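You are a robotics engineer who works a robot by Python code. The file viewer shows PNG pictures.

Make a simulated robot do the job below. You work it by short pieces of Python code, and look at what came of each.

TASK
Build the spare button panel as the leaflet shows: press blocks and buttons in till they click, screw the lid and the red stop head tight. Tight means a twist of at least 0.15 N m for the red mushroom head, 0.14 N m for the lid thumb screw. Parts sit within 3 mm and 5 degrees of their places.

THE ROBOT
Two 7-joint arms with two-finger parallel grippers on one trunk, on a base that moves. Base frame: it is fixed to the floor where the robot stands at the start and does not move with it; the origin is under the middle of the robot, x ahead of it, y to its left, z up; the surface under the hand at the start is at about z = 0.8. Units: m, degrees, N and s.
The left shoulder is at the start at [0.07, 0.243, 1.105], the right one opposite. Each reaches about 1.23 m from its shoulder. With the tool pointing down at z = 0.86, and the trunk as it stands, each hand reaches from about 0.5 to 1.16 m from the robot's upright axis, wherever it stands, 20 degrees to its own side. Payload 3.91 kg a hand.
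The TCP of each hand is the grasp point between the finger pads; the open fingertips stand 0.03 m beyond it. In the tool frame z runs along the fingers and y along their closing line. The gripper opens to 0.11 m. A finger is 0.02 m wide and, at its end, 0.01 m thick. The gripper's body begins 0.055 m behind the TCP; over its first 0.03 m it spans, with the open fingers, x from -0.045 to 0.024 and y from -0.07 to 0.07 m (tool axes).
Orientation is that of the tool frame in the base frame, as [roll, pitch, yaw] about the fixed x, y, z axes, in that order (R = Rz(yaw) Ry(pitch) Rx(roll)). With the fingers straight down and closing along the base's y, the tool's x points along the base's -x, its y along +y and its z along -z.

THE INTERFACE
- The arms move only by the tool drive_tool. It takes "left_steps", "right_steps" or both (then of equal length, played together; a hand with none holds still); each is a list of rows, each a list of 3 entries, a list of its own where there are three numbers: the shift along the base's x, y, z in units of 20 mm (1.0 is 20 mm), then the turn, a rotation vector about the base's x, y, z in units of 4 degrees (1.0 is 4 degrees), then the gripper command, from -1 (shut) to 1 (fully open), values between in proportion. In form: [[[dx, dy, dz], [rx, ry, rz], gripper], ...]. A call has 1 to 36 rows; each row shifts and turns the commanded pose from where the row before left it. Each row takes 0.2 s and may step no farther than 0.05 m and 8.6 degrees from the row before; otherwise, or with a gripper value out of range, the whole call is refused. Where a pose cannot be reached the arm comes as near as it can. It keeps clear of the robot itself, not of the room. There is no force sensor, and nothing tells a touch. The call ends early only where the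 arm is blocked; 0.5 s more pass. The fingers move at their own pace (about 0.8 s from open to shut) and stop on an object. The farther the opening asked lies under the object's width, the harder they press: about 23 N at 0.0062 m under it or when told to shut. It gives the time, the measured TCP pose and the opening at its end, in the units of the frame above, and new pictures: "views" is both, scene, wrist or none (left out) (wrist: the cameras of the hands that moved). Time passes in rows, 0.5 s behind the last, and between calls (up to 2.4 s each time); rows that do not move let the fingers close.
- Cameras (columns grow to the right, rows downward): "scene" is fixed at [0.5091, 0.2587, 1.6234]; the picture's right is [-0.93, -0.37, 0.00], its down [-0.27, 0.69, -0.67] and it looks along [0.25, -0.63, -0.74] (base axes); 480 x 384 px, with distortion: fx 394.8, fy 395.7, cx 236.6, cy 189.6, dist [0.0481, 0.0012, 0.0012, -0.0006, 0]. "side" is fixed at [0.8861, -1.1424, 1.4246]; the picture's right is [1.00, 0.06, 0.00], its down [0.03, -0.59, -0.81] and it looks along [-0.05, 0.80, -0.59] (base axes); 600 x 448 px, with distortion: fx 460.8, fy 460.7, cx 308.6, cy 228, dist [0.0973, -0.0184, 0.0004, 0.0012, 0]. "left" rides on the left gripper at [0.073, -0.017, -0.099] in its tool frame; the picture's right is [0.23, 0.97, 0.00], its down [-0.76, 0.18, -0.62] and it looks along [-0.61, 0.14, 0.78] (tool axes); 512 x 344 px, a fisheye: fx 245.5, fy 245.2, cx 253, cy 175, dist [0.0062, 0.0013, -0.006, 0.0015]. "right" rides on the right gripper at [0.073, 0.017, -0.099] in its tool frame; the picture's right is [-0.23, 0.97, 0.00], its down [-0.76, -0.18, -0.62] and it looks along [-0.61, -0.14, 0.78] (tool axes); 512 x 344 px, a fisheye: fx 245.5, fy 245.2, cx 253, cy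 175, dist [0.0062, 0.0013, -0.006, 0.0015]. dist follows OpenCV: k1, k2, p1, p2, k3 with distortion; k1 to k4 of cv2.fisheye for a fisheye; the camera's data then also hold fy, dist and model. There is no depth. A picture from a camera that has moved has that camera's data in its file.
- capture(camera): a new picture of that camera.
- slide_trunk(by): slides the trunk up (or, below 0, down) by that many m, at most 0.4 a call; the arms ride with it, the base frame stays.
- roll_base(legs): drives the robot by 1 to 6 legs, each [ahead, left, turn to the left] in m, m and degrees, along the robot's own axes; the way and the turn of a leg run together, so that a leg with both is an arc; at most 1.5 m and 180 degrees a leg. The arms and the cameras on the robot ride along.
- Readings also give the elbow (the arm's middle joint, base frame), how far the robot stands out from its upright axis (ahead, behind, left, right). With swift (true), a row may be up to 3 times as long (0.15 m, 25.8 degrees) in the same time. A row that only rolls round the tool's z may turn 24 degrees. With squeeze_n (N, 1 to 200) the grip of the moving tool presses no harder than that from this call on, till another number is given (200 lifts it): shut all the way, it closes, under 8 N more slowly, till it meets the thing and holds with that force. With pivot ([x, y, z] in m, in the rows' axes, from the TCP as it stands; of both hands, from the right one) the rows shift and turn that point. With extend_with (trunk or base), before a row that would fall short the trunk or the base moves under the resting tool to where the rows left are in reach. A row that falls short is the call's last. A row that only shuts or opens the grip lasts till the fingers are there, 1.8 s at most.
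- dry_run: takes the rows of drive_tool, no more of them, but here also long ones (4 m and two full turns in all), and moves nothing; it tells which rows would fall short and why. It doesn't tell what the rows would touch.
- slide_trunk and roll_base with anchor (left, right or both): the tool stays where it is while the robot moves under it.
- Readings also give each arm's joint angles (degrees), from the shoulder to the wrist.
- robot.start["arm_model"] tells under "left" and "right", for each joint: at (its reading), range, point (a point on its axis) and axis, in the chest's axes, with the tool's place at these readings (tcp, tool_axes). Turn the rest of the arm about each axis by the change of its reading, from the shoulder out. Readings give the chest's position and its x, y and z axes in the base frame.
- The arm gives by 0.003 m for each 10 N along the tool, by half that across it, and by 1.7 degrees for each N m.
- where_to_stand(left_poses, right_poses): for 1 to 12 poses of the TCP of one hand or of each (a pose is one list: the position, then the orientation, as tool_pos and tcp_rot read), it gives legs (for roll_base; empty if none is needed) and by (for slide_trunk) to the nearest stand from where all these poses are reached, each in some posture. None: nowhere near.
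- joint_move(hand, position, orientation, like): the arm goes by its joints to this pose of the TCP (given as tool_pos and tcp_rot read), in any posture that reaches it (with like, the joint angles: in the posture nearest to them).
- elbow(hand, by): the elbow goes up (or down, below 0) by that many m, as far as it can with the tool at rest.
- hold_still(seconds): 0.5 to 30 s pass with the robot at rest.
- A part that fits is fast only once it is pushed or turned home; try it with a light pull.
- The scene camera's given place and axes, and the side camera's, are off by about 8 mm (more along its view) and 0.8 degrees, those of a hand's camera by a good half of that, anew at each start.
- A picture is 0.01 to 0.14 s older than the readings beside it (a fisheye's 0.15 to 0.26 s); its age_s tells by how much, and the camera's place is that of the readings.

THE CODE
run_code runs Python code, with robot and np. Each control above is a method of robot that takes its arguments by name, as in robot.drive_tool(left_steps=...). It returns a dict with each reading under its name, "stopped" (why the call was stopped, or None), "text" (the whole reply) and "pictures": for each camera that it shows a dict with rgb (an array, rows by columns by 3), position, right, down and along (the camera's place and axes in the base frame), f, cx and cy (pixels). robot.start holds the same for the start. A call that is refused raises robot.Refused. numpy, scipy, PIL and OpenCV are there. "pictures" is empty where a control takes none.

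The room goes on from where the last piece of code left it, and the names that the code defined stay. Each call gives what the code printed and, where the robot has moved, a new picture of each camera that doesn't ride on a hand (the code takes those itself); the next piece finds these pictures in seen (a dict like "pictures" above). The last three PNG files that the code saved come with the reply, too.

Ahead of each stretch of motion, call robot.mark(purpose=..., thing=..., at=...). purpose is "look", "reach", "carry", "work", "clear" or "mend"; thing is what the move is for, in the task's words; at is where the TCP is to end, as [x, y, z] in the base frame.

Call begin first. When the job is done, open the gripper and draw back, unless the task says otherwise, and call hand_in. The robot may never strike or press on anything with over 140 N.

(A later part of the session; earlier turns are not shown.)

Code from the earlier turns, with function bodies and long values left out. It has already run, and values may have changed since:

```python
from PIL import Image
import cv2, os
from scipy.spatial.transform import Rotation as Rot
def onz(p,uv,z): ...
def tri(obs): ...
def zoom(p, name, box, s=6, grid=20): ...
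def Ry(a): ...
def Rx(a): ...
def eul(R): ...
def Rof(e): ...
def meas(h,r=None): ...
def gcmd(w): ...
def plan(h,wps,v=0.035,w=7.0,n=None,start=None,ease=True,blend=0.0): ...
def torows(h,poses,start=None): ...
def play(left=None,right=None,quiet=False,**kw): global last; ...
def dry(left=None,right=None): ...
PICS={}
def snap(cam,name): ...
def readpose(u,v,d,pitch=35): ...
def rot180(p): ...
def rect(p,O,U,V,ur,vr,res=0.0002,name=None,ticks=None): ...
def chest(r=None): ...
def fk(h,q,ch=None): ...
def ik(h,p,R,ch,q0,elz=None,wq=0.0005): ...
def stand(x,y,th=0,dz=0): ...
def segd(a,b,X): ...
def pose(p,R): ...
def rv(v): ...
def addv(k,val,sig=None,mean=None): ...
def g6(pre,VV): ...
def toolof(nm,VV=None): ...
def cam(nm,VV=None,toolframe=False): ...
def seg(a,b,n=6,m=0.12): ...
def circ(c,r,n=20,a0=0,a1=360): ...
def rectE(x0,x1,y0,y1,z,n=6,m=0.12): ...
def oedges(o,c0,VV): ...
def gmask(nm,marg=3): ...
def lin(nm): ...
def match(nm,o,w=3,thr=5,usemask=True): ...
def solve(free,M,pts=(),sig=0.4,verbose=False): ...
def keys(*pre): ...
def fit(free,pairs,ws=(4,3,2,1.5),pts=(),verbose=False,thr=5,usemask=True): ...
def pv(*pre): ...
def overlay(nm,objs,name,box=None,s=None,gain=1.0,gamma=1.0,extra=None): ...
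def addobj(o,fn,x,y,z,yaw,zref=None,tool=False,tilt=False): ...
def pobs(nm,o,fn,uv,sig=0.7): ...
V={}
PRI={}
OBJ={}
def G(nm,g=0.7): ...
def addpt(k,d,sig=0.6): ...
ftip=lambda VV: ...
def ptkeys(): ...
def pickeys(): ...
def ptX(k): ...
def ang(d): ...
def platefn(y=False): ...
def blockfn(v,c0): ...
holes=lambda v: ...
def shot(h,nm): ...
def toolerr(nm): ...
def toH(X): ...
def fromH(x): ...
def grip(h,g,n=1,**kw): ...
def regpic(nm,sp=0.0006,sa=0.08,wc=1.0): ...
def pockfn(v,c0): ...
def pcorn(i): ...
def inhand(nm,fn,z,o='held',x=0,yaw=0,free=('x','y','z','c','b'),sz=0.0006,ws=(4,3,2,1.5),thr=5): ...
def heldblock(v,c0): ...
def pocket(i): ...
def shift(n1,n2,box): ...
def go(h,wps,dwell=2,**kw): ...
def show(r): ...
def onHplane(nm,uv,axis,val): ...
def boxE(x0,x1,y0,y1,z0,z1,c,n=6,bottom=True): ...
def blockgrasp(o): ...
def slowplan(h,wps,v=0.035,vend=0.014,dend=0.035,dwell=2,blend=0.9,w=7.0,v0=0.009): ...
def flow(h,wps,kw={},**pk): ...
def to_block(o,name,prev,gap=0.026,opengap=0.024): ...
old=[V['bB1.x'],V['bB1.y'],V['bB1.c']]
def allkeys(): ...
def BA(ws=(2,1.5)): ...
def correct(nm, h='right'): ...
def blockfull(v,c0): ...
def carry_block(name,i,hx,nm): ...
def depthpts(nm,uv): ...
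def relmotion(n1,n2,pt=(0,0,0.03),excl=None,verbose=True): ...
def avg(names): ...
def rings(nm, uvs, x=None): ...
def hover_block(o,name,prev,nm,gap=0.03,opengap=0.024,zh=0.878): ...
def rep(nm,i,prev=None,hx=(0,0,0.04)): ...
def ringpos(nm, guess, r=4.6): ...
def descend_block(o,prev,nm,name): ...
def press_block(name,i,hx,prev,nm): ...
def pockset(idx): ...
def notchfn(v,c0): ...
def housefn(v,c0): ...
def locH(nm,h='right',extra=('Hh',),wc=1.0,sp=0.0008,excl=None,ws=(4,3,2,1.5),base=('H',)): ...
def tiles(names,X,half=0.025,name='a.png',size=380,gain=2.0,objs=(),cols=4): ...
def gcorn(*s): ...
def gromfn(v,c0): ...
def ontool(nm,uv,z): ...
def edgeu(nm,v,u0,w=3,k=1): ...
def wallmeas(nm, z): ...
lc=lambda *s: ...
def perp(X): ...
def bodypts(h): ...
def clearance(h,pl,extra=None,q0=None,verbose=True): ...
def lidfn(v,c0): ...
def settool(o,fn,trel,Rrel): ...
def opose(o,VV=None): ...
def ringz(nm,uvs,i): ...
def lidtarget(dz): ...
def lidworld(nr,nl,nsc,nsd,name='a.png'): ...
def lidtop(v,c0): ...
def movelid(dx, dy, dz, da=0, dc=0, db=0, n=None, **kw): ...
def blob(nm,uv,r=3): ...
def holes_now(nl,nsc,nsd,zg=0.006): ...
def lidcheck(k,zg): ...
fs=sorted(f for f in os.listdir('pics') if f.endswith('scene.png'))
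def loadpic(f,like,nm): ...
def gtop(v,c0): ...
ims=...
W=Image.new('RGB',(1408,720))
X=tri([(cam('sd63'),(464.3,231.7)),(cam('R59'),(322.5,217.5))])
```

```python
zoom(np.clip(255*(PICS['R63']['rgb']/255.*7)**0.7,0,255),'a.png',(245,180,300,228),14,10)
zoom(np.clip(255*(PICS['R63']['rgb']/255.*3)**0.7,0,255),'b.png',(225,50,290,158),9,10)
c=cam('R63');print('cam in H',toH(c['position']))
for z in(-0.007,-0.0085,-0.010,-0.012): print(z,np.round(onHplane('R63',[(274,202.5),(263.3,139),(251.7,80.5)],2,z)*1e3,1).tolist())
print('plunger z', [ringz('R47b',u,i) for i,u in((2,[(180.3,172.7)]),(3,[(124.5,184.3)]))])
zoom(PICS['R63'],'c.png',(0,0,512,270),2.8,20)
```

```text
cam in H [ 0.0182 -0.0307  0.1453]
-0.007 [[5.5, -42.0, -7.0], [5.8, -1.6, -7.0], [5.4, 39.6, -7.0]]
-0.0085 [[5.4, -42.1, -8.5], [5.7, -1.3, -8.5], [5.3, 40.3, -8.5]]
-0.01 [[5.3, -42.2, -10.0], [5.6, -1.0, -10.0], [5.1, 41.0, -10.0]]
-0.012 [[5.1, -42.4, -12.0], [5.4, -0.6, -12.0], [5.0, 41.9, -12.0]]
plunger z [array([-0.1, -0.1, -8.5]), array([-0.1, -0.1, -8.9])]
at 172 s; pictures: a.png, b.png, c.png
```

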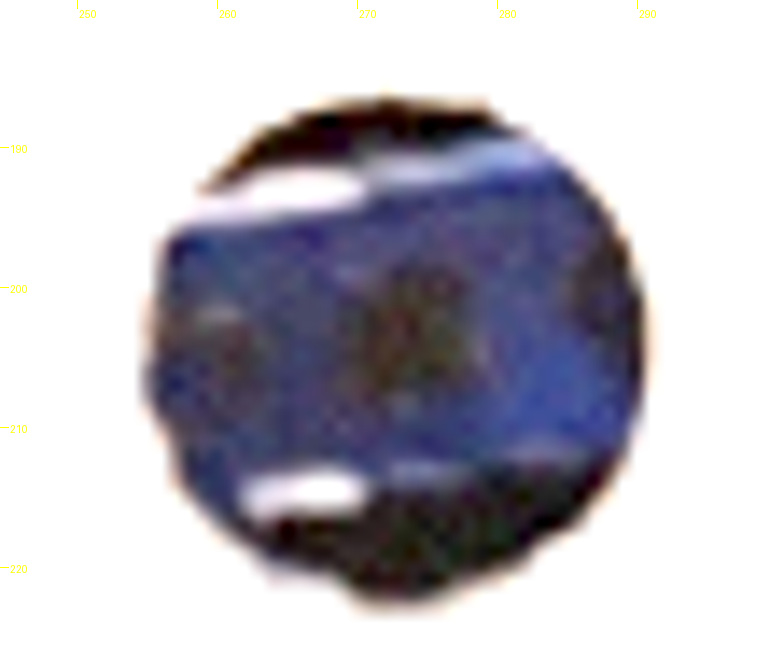

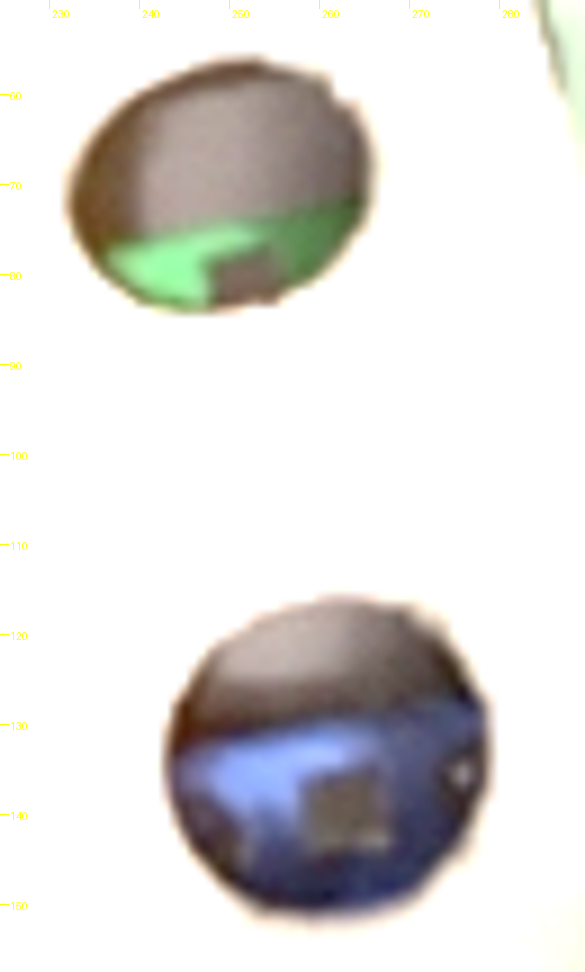

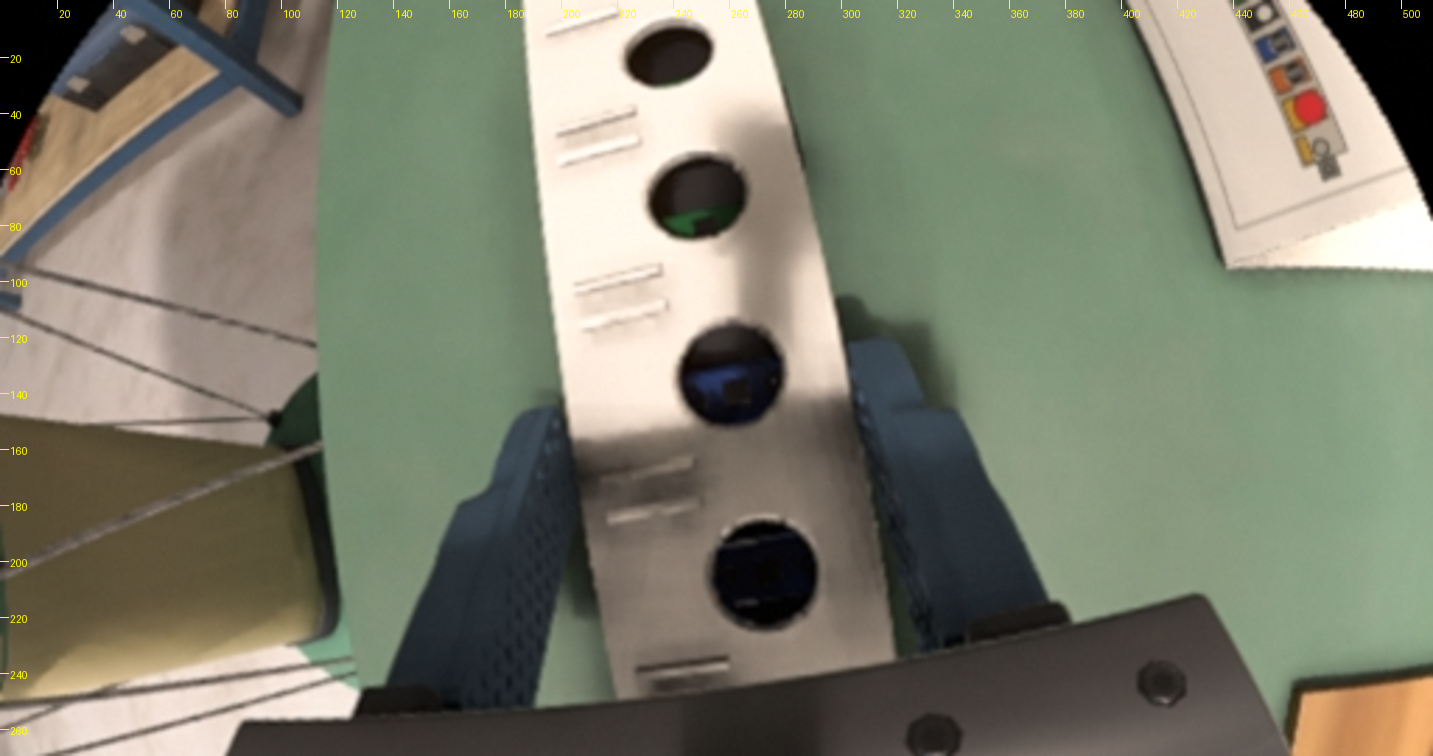

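```python
import inspect
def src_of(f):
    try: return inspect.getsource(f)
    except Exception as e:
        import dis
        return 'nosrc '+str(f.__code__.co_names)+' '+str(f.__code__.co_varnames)
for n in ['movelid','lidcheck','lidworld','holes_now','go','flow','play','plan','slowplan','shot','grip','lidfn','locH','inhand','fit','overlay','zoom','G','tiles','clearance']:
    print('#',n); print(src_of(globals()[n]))
```

```text
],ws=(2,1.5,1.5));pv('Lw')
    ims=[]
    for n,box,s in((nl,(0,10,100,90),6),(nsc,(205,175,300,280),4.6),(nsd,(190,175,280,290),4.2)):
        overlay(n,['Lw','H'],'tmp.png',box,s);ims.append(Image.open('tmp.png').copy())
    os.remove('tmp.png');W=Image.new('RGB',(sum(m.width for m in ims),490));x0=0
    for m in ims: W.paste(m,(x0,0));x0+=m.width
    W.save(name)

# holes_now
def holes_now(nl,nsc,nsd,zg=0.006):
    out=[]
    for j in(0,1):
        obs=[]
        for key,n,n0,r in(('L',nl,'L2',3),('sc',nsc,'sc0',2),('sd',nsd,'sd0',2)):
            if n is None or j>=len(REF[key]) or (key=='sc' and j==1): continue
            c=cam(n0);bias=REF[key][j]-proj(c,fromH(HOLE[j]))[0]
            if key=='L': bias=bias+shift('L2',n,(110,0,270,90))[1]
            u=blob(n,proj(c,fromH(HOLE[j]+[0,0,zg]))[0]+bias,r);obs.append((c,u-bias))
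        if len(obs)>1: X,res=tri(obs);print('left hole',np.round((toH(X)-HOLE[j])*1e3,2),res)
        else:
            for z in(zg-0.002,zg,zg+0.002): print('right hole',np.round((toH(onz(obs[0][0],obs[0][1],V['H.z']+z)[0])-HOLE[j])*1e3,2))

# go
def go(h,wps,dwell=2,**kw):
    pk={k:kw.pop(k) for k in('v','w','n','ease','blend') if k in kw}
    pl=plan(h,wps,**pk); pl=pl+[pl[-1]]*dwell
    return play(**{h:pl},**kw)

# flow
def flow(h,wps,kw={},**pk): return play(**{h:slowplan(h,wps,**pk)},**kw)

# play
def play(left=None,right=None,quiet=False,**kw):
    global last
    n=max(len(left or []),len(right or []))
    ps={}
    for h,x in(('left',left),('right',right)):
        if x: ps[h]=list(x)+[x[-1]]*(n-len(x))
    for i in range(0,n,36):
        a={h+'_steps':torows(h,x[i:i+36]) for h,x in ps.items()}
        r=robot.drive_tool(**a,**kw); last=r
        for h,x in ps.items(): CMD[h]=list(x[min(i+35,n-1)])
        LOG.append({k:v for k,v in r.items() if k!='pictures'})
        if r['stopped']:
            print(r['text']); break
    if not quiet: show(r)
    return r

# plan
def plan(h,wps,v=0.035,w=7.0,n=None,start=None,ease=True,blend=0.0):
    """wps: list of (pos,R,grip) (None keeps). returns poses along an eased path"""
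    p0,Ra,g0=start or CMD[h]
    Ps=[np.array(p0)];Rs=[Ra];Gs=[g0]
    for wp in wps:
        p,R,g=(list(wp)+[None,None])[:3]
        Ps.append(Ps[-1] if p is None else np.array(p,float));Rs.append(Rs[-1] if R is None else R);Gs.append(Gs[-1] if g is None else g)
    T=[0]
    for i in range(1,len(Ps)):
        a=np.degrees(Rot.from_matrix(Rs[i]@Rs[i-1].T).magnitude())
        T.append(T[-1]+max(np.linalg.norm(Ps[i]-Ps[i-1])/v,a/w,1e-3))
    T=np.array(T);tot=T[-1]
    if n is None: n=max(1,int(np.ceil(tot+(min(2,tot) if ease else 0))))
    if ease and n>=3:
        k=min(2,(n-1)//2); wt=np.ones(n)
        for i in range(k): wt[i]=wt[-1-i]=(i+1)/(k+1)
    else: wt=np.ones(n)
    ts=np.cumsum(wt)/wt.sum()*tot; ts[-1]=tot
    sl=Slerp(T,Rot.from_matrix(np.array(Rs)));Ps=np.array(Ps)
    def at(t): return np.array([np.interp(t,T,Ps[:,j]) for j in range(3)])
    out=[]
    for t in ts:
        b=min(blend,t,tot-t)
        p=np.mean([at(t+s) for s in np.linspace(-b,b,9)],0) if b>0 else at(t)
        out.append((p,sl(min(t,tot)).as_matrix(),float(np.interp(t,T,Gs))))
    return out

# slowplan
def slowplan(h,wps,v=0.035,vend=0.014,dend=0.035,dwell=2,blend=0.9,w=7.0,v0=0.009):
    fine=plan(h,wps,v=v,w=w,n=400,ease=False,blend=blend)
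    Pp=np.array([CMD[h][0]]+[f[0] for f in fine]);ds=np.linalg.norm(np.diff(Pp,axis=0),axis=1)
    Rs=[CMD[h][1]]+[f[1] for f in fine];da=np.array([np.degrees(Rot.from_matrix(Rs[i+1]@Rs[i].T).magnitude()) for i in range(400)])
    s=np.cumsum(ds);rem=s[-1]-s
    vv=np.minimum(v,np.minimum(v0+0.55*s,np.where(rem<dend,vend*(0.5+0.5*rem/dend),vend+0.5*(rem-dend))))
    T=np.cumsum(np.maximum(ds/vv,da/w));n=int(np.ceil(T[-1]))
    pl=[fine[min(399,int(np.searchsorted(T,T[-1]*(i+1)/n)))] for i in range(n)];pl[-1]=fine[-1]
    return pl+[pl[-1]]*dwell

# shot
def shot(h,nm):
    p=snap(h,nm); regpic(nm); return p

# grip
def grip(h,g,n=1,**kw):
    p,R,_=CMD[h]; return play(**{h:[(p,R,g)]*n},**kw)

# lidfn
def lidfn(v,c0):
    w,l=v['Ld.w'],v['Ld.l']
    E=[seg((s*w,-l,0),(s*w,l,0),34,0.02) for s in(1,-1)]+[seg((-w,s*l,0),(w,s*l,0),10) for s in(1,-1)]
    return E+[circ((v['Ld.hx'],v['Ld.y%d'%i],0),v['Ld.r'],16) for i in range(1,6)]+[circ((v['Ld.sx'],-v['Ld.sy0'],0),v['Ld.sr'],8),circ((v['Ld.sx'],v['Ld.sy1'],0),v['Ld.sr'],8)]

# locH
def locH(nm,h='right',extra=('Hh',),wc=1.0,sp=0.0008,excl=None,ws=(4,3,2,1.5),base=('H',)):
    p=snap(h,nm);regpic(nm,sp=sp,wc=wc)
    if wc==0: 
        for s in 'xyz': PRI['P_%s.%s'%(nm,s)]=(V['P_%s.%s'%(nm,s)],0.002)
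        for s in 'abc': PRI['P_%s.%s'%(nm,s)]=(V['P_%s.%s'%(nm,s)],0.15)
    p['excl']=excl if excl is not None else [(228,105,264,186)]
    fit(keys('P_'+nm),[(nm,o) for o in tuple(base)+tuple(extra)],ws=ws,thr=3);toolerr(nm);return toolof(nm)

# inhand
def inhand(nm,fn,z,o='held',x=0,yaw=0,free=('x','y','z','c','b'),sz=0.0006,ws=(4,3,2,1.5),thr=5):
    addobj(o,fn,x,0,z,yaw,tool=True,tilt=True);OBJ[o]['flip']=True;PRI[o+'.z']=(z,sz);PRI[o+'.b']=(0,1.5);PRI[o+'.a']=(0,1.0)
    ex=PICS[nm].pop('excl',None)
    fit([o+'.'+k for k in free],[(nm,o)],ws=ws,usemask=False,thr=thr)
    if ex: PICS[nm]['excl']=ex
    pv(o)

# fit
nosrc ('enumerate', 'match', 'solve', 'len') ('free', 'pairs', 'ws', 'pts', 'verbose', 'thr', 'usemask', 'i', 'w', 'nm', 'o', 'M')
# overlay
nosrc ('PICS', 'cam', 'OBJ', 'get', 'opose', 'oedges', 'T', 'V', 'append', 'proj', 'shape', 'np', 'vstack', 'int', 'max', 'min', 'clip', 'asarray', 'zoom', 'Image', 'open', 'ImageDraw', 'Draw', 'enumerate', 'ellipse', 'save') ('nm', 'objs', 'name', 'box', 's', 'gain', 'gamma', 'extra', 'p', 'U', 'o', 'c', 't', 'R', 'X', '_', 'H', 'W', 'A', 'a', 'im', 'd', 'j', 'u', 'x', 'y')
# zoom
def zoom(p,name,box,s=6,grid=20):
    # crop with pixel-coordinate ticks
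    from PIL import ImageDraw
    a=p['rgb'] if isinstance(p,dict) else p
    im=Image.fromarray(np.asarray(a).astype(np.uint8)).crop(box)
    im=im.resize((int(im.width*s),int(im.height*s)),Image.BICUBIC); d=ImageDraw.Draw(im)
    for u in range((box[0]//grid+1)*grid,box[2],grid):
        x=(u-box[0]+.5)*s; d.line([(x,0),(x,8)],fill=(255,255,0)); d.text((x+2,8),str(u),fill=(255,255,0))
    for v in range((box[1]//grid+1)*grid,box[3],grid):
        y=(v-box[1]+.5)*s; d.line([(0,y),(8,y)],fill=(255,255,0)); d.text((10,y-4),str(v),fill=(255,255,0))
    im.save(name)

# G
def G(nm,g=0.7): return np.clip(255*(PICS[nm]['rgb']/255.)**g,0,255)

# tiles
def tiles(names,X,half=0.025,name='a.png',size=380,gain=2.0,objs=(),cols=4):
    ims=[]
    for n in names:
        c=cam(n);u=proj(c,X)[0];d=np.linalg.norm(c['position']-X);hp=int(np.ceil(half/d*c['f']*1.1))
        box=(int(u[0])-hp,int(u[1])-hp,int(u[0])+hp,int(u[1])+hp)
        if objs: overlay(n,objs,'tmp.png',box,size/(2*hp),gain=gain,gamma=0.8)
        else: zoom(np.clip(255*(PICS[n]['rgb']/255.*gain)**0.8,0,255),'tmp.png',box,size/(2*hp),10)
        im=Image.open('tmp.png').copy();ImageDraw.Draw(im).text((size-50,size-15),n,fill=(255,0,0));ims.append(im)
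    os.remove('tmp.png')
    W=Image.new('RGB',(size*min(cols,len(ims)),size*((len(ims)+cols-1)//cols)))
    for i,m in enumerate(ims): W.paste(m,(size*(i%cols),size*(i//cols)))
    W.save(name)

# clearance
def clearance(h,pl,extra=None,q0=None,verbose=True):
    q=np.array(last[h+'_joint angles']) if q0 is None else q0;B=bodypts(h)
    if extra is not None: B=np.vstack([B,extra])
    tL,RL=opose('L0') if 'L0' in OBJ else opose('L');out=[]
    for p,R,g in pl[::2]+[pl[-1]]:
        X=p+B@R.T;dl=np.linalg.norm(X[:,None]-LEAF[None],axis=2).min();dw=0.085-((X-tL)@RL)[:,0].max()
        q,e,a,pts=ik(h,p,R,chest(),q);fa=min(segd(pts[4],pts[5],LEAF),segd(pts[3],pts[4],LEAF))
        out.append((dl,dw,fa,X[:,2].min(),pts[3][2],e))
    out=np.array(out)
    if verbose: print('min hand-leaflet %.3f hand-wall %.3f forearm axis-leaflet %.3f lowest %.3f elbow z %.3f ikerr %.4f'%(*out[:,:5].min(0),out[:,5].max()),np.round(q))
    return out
at 172 s; pictures: none, as the robot has not moved
```

```python
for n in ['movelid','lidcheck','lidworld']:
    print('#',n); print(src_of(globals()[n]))
print(os.listdir('.')[-20:])
Image.fromarray(np.asarray(G('R63',0.7)).astype(np.uint8)).resize((1024,688),Image.BICUBIC).save('a.png')
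print([k for k in PICS.keys()][-20:])
```

```text
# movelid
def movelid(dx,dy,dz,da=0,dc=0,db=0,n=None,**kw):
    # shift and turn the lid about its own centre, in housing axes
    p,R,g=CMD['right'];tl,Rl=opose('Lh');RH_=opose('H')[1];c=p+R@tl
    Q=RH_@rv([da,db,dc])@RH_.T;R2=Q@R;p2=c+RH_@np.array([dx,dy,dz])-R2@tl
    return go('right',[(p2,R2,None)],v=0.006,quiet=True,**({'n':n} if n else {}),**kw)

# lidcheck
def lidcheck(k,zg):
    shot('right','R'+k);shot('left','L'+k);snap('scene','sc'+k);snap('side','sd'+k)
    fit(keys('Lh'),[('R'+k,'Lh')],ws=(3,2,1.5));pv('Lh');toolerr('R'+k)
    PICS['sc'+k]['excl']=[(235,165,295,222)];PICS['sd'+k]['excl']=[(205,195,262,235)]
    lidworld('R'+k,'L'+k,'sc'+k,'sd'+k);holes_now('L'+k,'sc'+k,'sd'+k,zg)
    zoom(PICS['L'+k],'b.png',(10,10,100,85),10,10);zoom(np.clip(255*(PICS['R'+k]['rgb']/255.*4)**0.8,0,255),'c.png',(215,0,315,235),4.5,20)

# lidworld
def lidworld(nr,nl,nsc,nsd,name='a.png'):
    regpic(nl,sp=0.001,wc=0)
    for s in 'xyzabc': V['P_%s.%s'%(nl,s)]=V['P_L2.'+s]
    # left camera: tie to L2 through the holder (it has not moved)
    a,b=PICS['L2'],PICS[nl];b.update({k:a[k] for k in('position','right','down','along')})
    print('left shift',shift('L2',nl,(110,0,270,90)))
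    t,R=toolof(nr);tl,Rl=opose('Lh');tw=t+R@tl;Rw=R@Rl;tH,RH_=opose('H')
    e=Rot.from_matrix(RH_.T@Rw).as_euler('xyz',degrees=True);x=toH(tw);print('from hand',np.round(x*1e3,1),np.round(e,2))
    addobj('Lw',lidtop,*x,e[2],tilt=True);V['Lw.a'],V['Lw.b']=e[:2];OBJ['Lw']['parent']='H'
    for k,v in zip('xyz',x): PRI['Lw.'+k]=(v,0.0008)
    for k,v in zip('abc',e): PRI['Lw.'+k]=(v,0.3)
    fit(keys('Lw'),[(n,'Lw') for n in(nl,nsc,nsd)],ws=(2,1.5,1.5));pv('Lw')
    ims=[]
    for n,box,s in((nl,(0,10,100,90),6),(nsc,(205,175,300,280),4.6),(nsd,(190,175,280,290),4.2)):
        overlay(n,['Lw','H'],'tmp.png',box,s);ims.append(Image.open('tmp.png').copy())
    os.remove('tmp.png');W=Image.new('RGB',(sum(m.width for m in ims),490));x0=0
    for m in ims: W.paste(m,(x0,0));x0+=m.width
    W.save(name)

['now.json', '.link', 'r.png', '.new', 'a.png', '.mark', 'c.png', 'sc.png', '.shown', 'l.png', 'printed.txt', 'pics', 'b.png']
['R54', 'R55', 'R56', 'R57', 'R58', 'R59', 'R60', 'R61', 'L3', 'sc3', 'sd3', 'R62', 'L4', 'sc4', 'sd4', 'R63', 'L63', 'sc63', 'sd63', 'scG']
at 172 s; pictures: a.png
```

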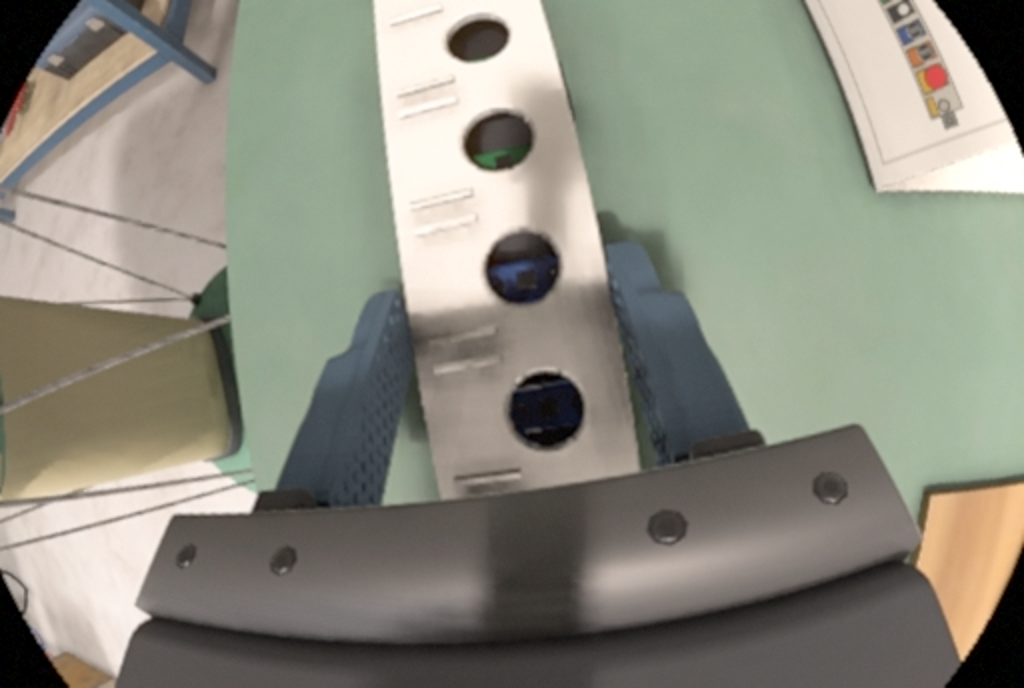

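```python
tl,Rl=opose('Lh')
for x in(-0.0095,0.0095):
    for y in (-0.03,0.03):
        for z in (0.0262,0.0295):
            print(x,y,z,np.round((np.array([x,y,z])-tl)@Rl*1e3,1))
pv('Lh');pv('Lw')
tiles(['L63','sc63','sd63'],fromH([0,0.10,0.003]),half=0.06,size=500,gain=1.0,cols=3,name='a.png')
tiles(['sc63','sd63','sc0','sd0'],fromH([0,-0.10,0.003]),half=0.06,size=500,gain=1.0,cols=2,name='b.png')
```

```text
-0.0095 -0.03 0.0262 [-29.9 -14.8  -5.2]
-0.0095 -0.03 0.0295 [-29.9 -12.7  -7.8]
-0.0095 0.03 0.0262 [ 30.1 -14.7  -5.2]
-0.0095 0.03 0.0295 [ 30.1 -12.6  -7.7]
0.0095 -0.03 0.0262 [-29.9  -0.2   6.9]
0.0095 -0.03 0.0295 [-29.9   1.9   4.4]
0.0095 0.03 0.0262 [30.1 -0.1  7. ]
0.0095 0.03 0.0295 [30.1  2.   4.4]
Lh x=5.20(0.12) y=-0.10(0.05) c=0.08(0.05) z=31.65(0.18) a=0.61(0.17) b=0.03(0.35)
Lw x=0.81(0.12) y=0.00(0.19) c=-0.34(0.06) z=9.47(0.16) a=0.87(0.08) b=-0.10(0.25)
at 172 s; pictures: a.png, b.png
```

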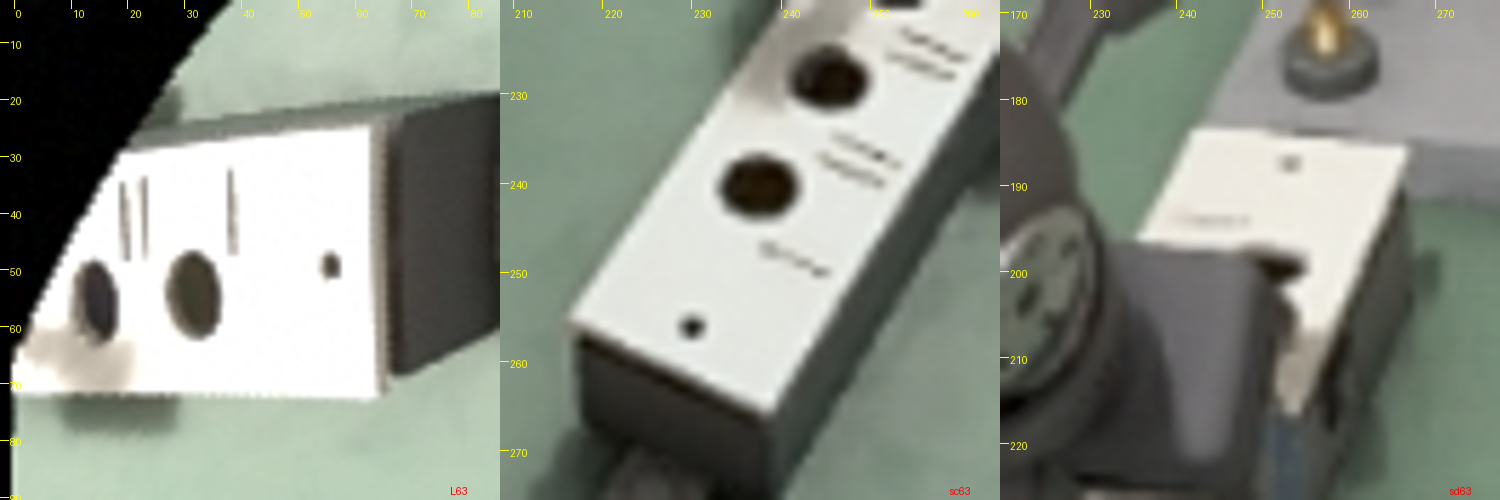

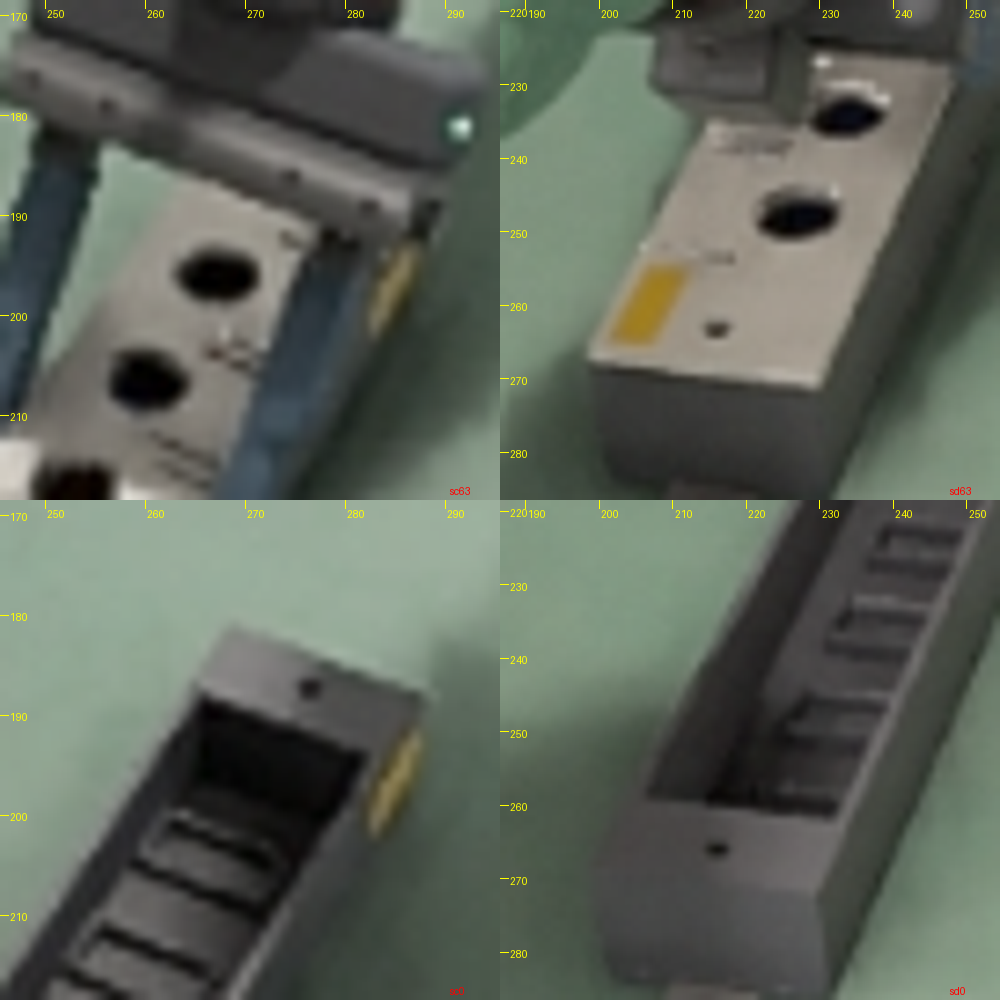

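```python
robot.mark(purpose='carry',thing='lid',at=[0.697,-0.380,0.864])
movelid(-0.0012,-0.0005,0.0015,dc=0.35,n=3)
lidcheck('64',0.008)
```

```text
Lh x=5.20(0.12) y=-0.07(0.05) c=0.08(0.05) z=31.61(0.17) a=0.88(0.17) b=-0.15(0.35)
R64 tool [ 0.6991 -0.381   0.8686] minus cmd mm [ 2.2 -1.   1.4] deg [ 0.29  0.14 -0.15] | reading-cam [ 1.3 -0.5  0.9]
left shift (0.9862, array([ 0.2857, -0.4529], dtype=float32))
from hand [-1.2 -0.5  6.6] [ 0.96 -0.36  0.21]
Lw x=0.10(0.12) y=0.11(0.19) c=0.01(0.06) z=9.46(0.16) a=0.84(0.08) b=-0.29(0.25)
left hole [-0.25  1.12 12.06] [array([-0.1,  0. ]), array([0.1, 0.1]), array([ 0.1, -0.1])]
right hole [0.76 1.13 6.  ]
right hole [ 1.71 -1.03  8.  ]
right hole [ 2.66 -3.2  10.  ]
at 173 s; pictures: scene, side, a.png, b.png, c.png
```

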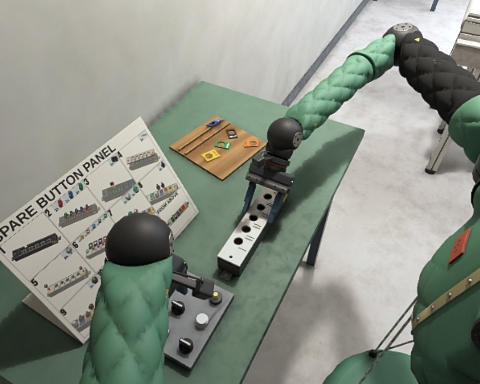

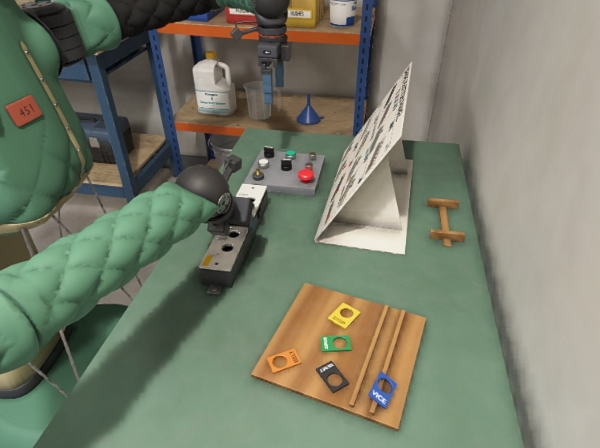

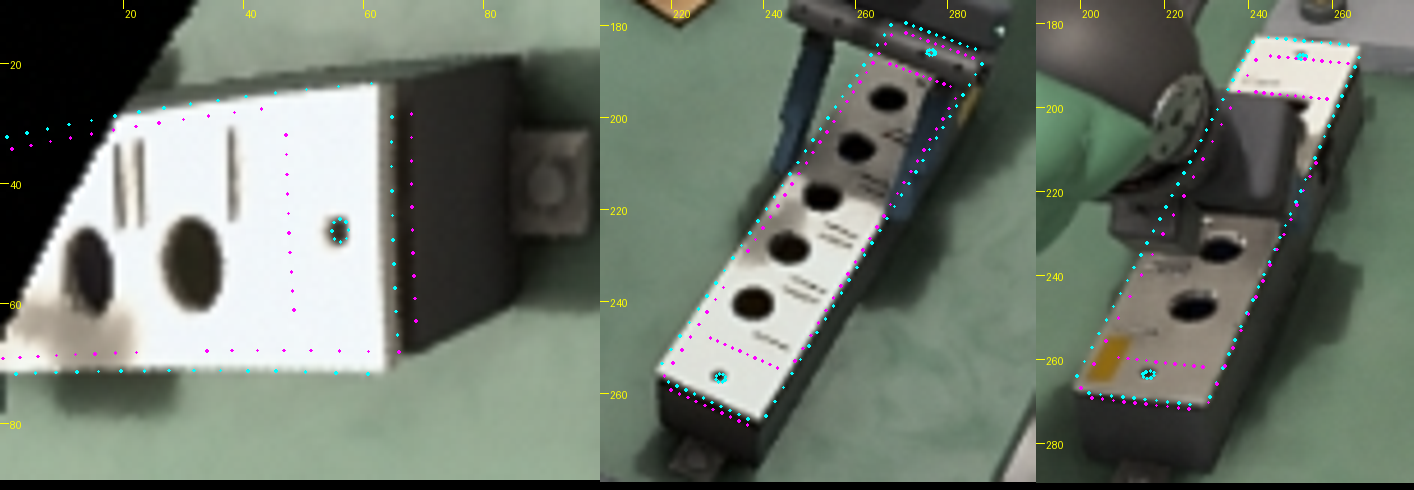

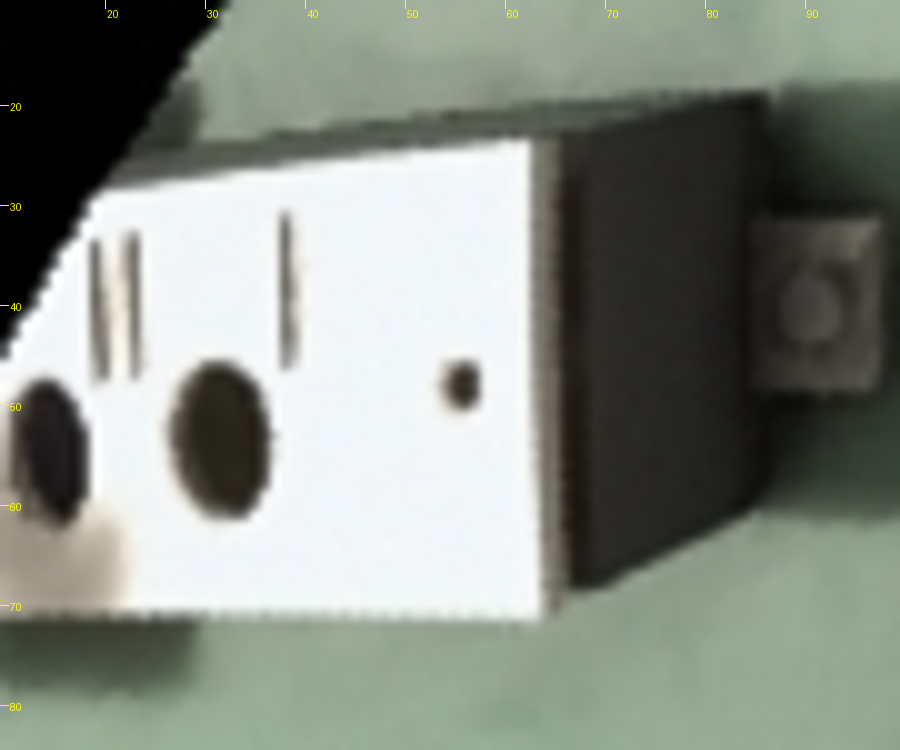

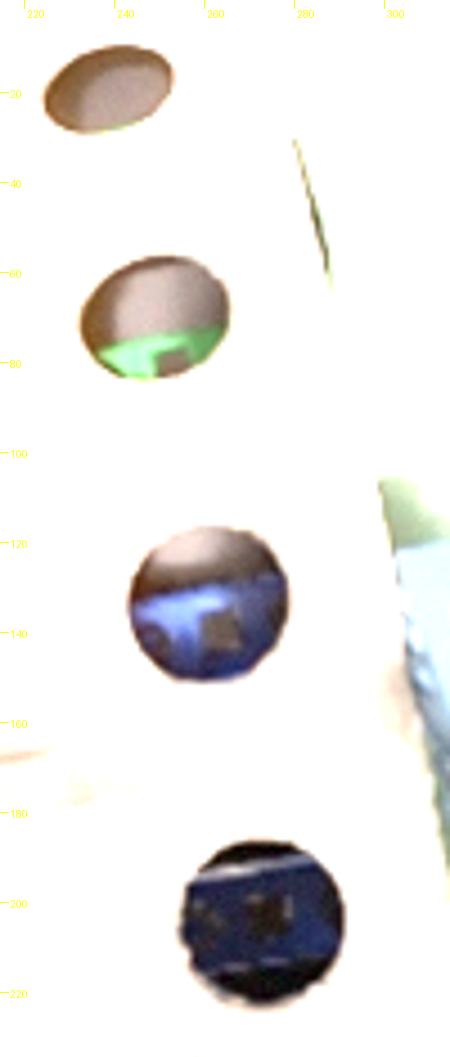

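```python
robot.mark(purpose='carry',thing='lid',at=[0.697,-0.382,0.865])
movelid(-0.0003,-0.0018,-0.001,n=3)
lidcheck('65',0.008)
```

```text
Lh x=5.21(0.12) y=-0.08(0.05) c=0.06(0.05) z=31.59(0.16) a=1.03(0.16) b=-0.03(0.34)
R65 tool [ 0.6985 -0.3817  0.8684] minus cmd mm [2.1 0.1 2.2] deg [ 0.28  0.13 -0.39] | reading-cam [0.8 0.1 1.5]
left shift (0.9932, array([-0.2595, -0.2458], dtype=float32))
from hand [-1.6 -1.2  6.4] [ 1.1  -0.25 -0.05]
Lw x=0.14(0.12) y=-0.25(0.19) c=-0.21(0.06) z=9.62(0.15) a=0.83(0.08) b=-0.17(0.25)
left hole [ 0.19  1.31 11.77] [array([-0.2,  0. ]), array([0. , 0.1]), array([ 0.1, -0. ])]
right hole [0.2  0.83 6.  ]
right hole [ 1.16 -1.33  8.  ]
right hole [ 2.11 -3.49 10.  ]
at 174 s; pictures: scene, side, a.png, b.png, c.png
```

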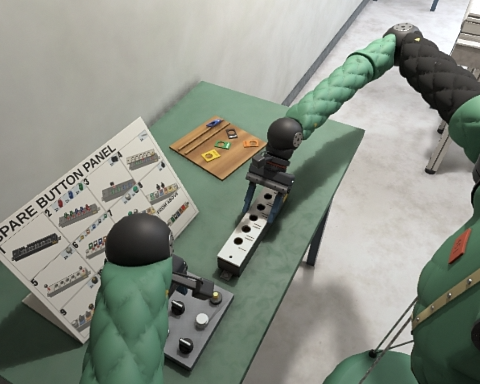

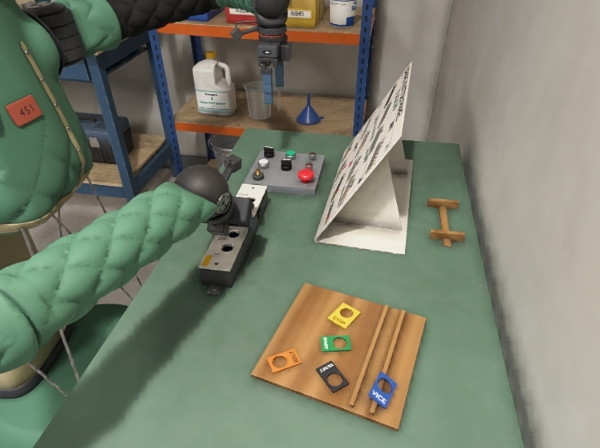

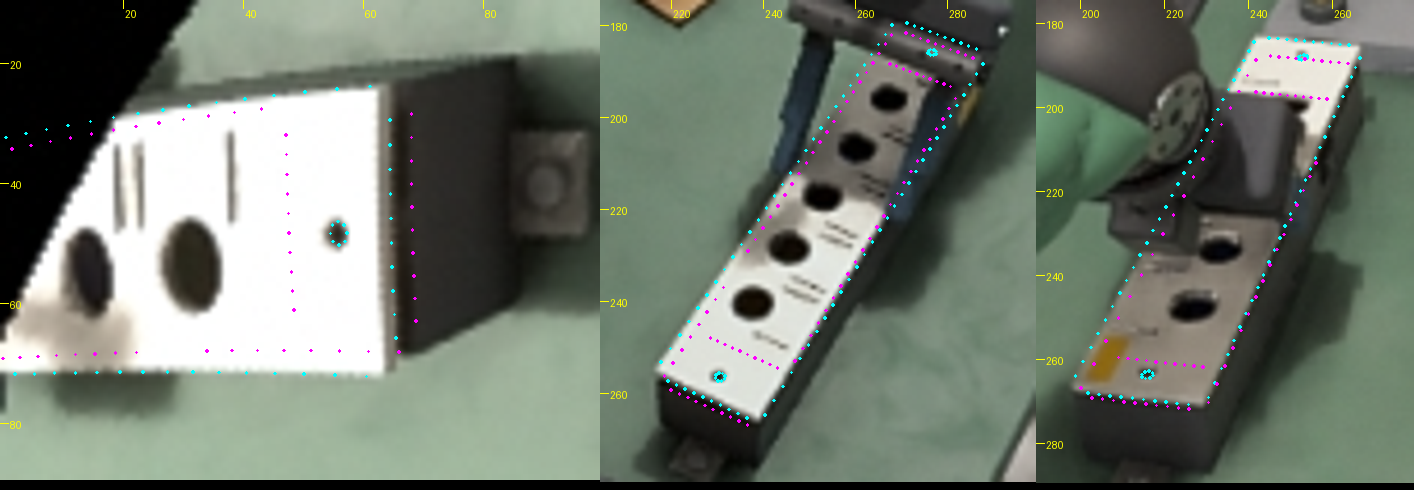

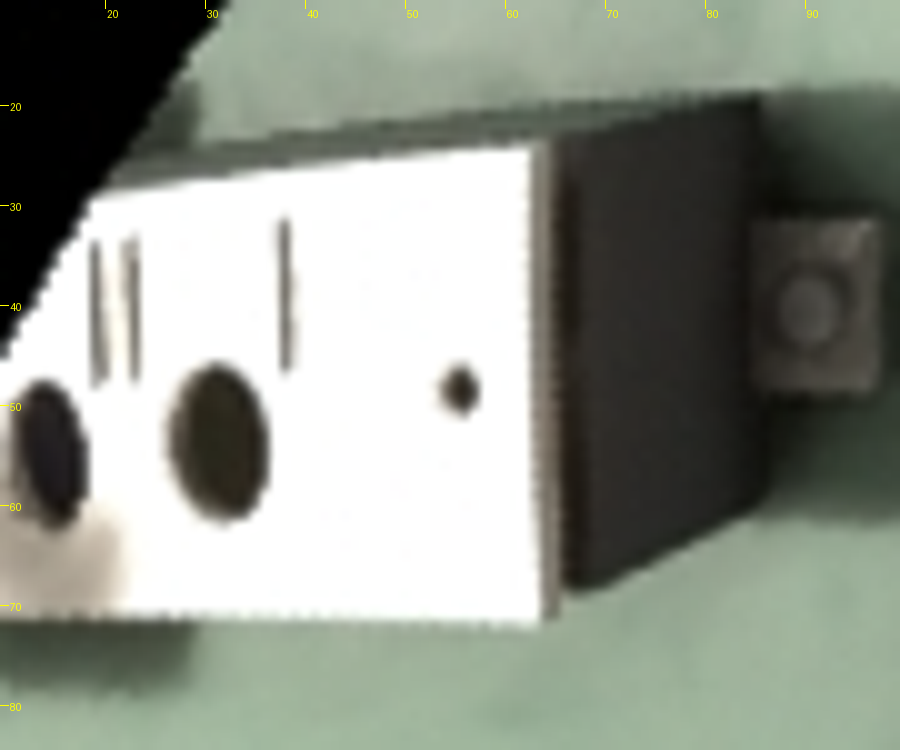

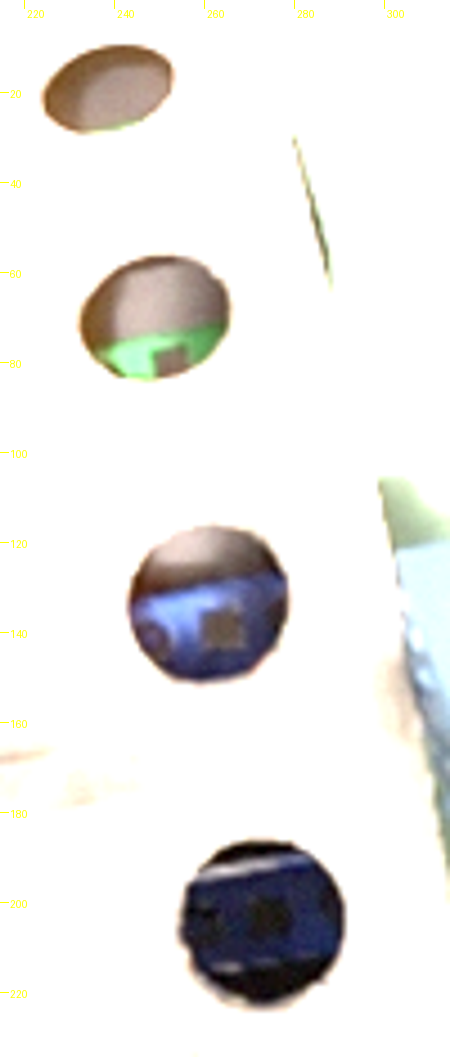

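```python
old={k:V[k] for k in keys('Lh')};oldP={k:PRI[k] for k in keys('Lh')}
print({k:np.round(v,4) for k,v in oldP.items()})
for n in ['R56','R57','R58','R59','R60','R61','R62','R63','R64','R65']:
    if n not in PICS: continue
    try:
        for k in keys('Lh'): V[k]=old[k]
        fit(keys('Lh'),[(n,'Lh')],ws=(3,2,1.5,1.5));t,R=toolof(n);tl,Rl=opose('Lh');tw=t+R@tl;Rw=R@Rl
        print(n,np.round(toH(t)*1e3,1),np.round(toH(tw)*1e3,1),np.round(Rot.from_matrix(opose('H')[1].T@Rw).as_euler('xyz',degrees=True),2),end=' ');pv('Lh')
    except Exception as e: print(n,e)
V.update(old)
ims=[np.asarray(G(n,0.7))[0:260,170:350] for n in ['R60','R61','R62','R63','R65']]
Image.fromarray(np.hstack(ims).astype(np.uint8)).resize((1800,520),Image.BICUBIC).save('a.png')
```

```text
Traceback (most recent call last):
  File "code104", line 1, in <module>
    old={k:V[k] for k in keys('Lh')};oldP={k:PRI[k] for k in keys('Lh')}
                                             ~~~^^^
KeyError: 'Lh.x'
at 174 s; pictures: none, as the robot has not moved
```

```python
old={k:V[k] for k in keys('Lh')}
print({k:PRI.get(k) for k in keys('Lh')})
for n in ['R56','R57','R58','R59','R60','R61','R62','R63','R64','R65']:
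    if n not in PICS: continue
    try:
        for k in keys('Lh'): V[k]=old[k]
        fit(keys('Lh'),[(n,'Lh')],ws=(3,2,1.5,1.5));t,R=toolof(n);tl,Rl=opose('Lh');tw=t+R@tl;Rw=R@Rl
        print(n,np.round(toH(t)*1e3,1),np.round(toH(tw)*1e3,1),np.round(Rot.from_matrix(opose('H')[1].T@Rw).as_euler('xyz',degrees=True),2),end=' ');pv('Lh')
    except Exception as e: print(n,e)
V.update(old)
ims=[np.asarray(G(n,0.7))[0:260,170:350] for n in ['R60','R61','R62','R63','R65']]
Image.fromarray(np.hstack(ims).astype(np.uint8)).resize((1800,520),Image.BICUBIC).save('a.png')
```

```text
{'Lh.x': None, 'Lh.y': None, 'Lh.c': None, 'Lh.z': None, 'Lh.a': None, 'Lh.b': (0, 0.5)}
R56 [26.1 63.8 18.1] [ 23.1  65.7 -25.4] [-34.57  -2.91  -3.08] Lh x=1.90(1.07) y=-3.17(1.03) c=-4.03(0.66) z=43.42(3.37) a=5.62(1.69) b=-0.01(0.50)
R57 [441.9 -55.4  61.6] [441.3 -29.5  38.6] [-0.55  0.13  0.42] Lh x=5.24(0.51) y=-0.59(0.19) c=0.50(0.20) z=34.27(1.14) a=0.03(0.54) b=-0.00(0.49)
R58 [440.2 114.7  48.7] [439.7 138.8  28.3] [-0.15  0.19  0.32] Lh x=5.61(0.24) y=-0.47(0.10) c=0.42(0.11) z=31.08(0.40) a=0.45(0.32) b=0.04(0.48)
R59 [441.  117.4   5.7] [439.9 141.7 -16.3] [0.32 0.12 0.38] Lh x=4.25(0.12) y=-0.86(0.04) c=-0.02(0.05) z=32.53(0.16) a=0.32(0.17) b=0.12(0.34)
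R60 [441.  113.6  34.8] [440.5 138.   12.9] [0.01 0.61 0.6 ] Lh x=4.55(0.12) y=-0.10(0.05) c=0.12(0.05) z=32.50(0.17) a=0.15(0.18) b=0.40(0.34)
R61 [  0.8 -25.4  44.6] [ 0.7 -1.1 22.8] [ 0.03 -0.14  0.07] Lh x=4.63(0.13) y=-0.11(0.05) c=0.08(0.05) z=32.33(0.17) a=0.31(0.17) b=0.12(0.34)
R62 [ -0.1 -24.8  28.1] [-0.2 -0.1  7.2] [ 0.88 -0.23 -0.09] Lh x=4.99(0.12) y=-0.11(0.05) c=0.05(0.05) z=31.95(0.17) a=0.29(0.16) b=-0.03(0.35)
R63 [ -0.2 -24.8  27. ] [-0.3 -0.2  6.3] [ 0.96 -0.15 -0.04] Lh x=5.20(0.12) y=-0.10(0.05) c=0.08(0.05) z=31.65(0.18) a=0.63(0.17) b=0.01(0.35)
R64 [ -1.1 -24.9  27.3] [-1.2 -0.5  6.6] [ 0.96 -0.37  0.21] Lh x=5.20(0.12) y=-0.07(0.05) c=0.08(0.05) z=31.61(0.17) a=0.88(0.17) b=-0.16(0.35)
R65 [ -1.6 -25.6  27.1] [-1.6 -1.2  6.5] [ 1.11 -0.32 -0.06] Lh x=5.26(0.12) y=-0.07(0.05) c=0.06(0.05) z=31.54(0.16) a=1.05(0.16) b=-0.10(0.34)
at 174 s; pictures: a.png
```

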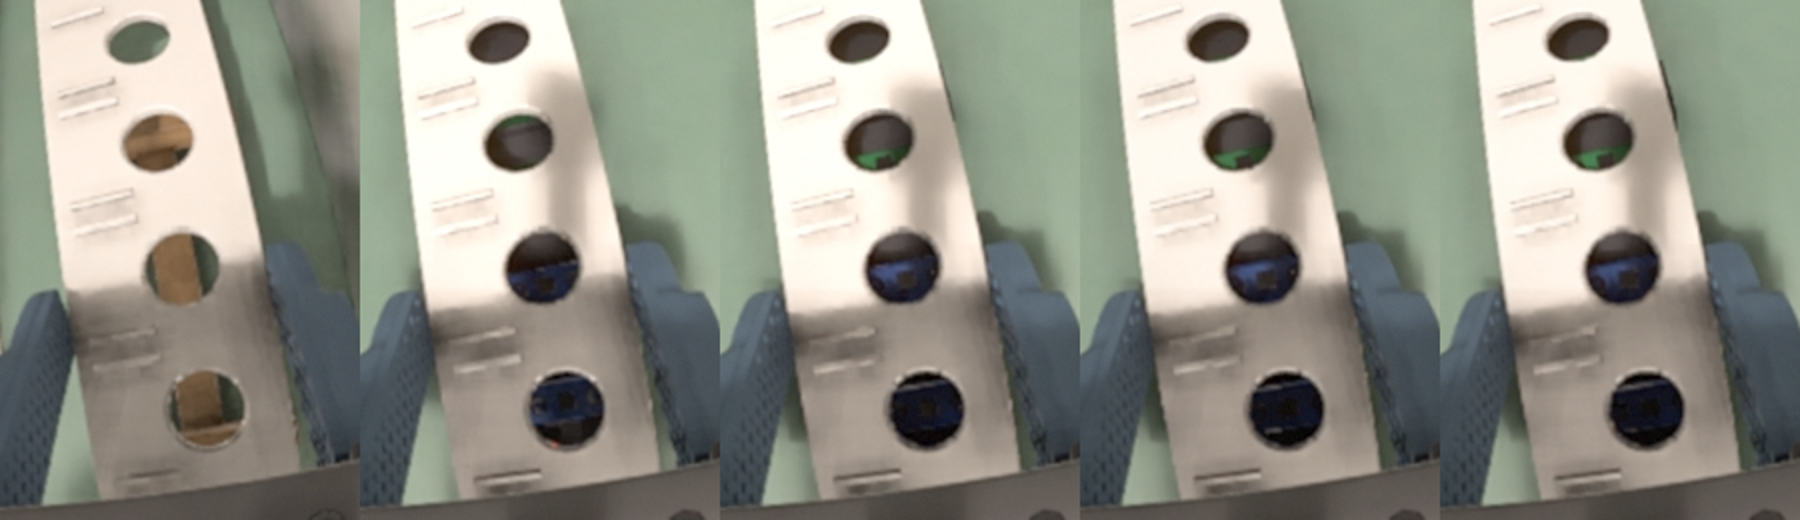

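```python
robot.mark(purpose='carry',thing='lid',at=[0.696,-0.384,0.865])
movelid(0,-0.002,-0.0003,n=3)
lidcheck('66',0.008)
```

```text
Lh x=5.15(0.12) y=-0.05(0.05) c=0.04(0.05) z=31.62(0.17) a=1.12(0.16) b=0.03(0.34)
R66 tool [ 0.6978 -0.3826  0.8677] minus cmd mm [1.6 1.1 1.9] deg [ 0.18 -0.32 -0.14] | reading-cam [0.7 0.8 0.9]
left shift (0.9909, array([-0.2738, -0.2694], dtype=float32))
from hand [-2.1 -2.3  5.7] [ 1.13 -0.65  0.18]
Lw x=-0.59(0.12) y=-1.62(0.19) c=-0.12(0.06) z=9.01(0.16) a=0.78(0.08) b=-0.71(0.25)
left hole [-0.75 -0.23 11.17] [array([-0.2, -0.1]), array([-0. ,  0.1]), array([ 0.1, -0. ])]
right hole [ 0.17 -1.22  6.  ]
right hole [ 1.13 -3.38  8.  ]
right hole [ 2.08 -5.53 10.  ]
at 175 s; pictures: scene, side, a.png, b.png, c.png
```

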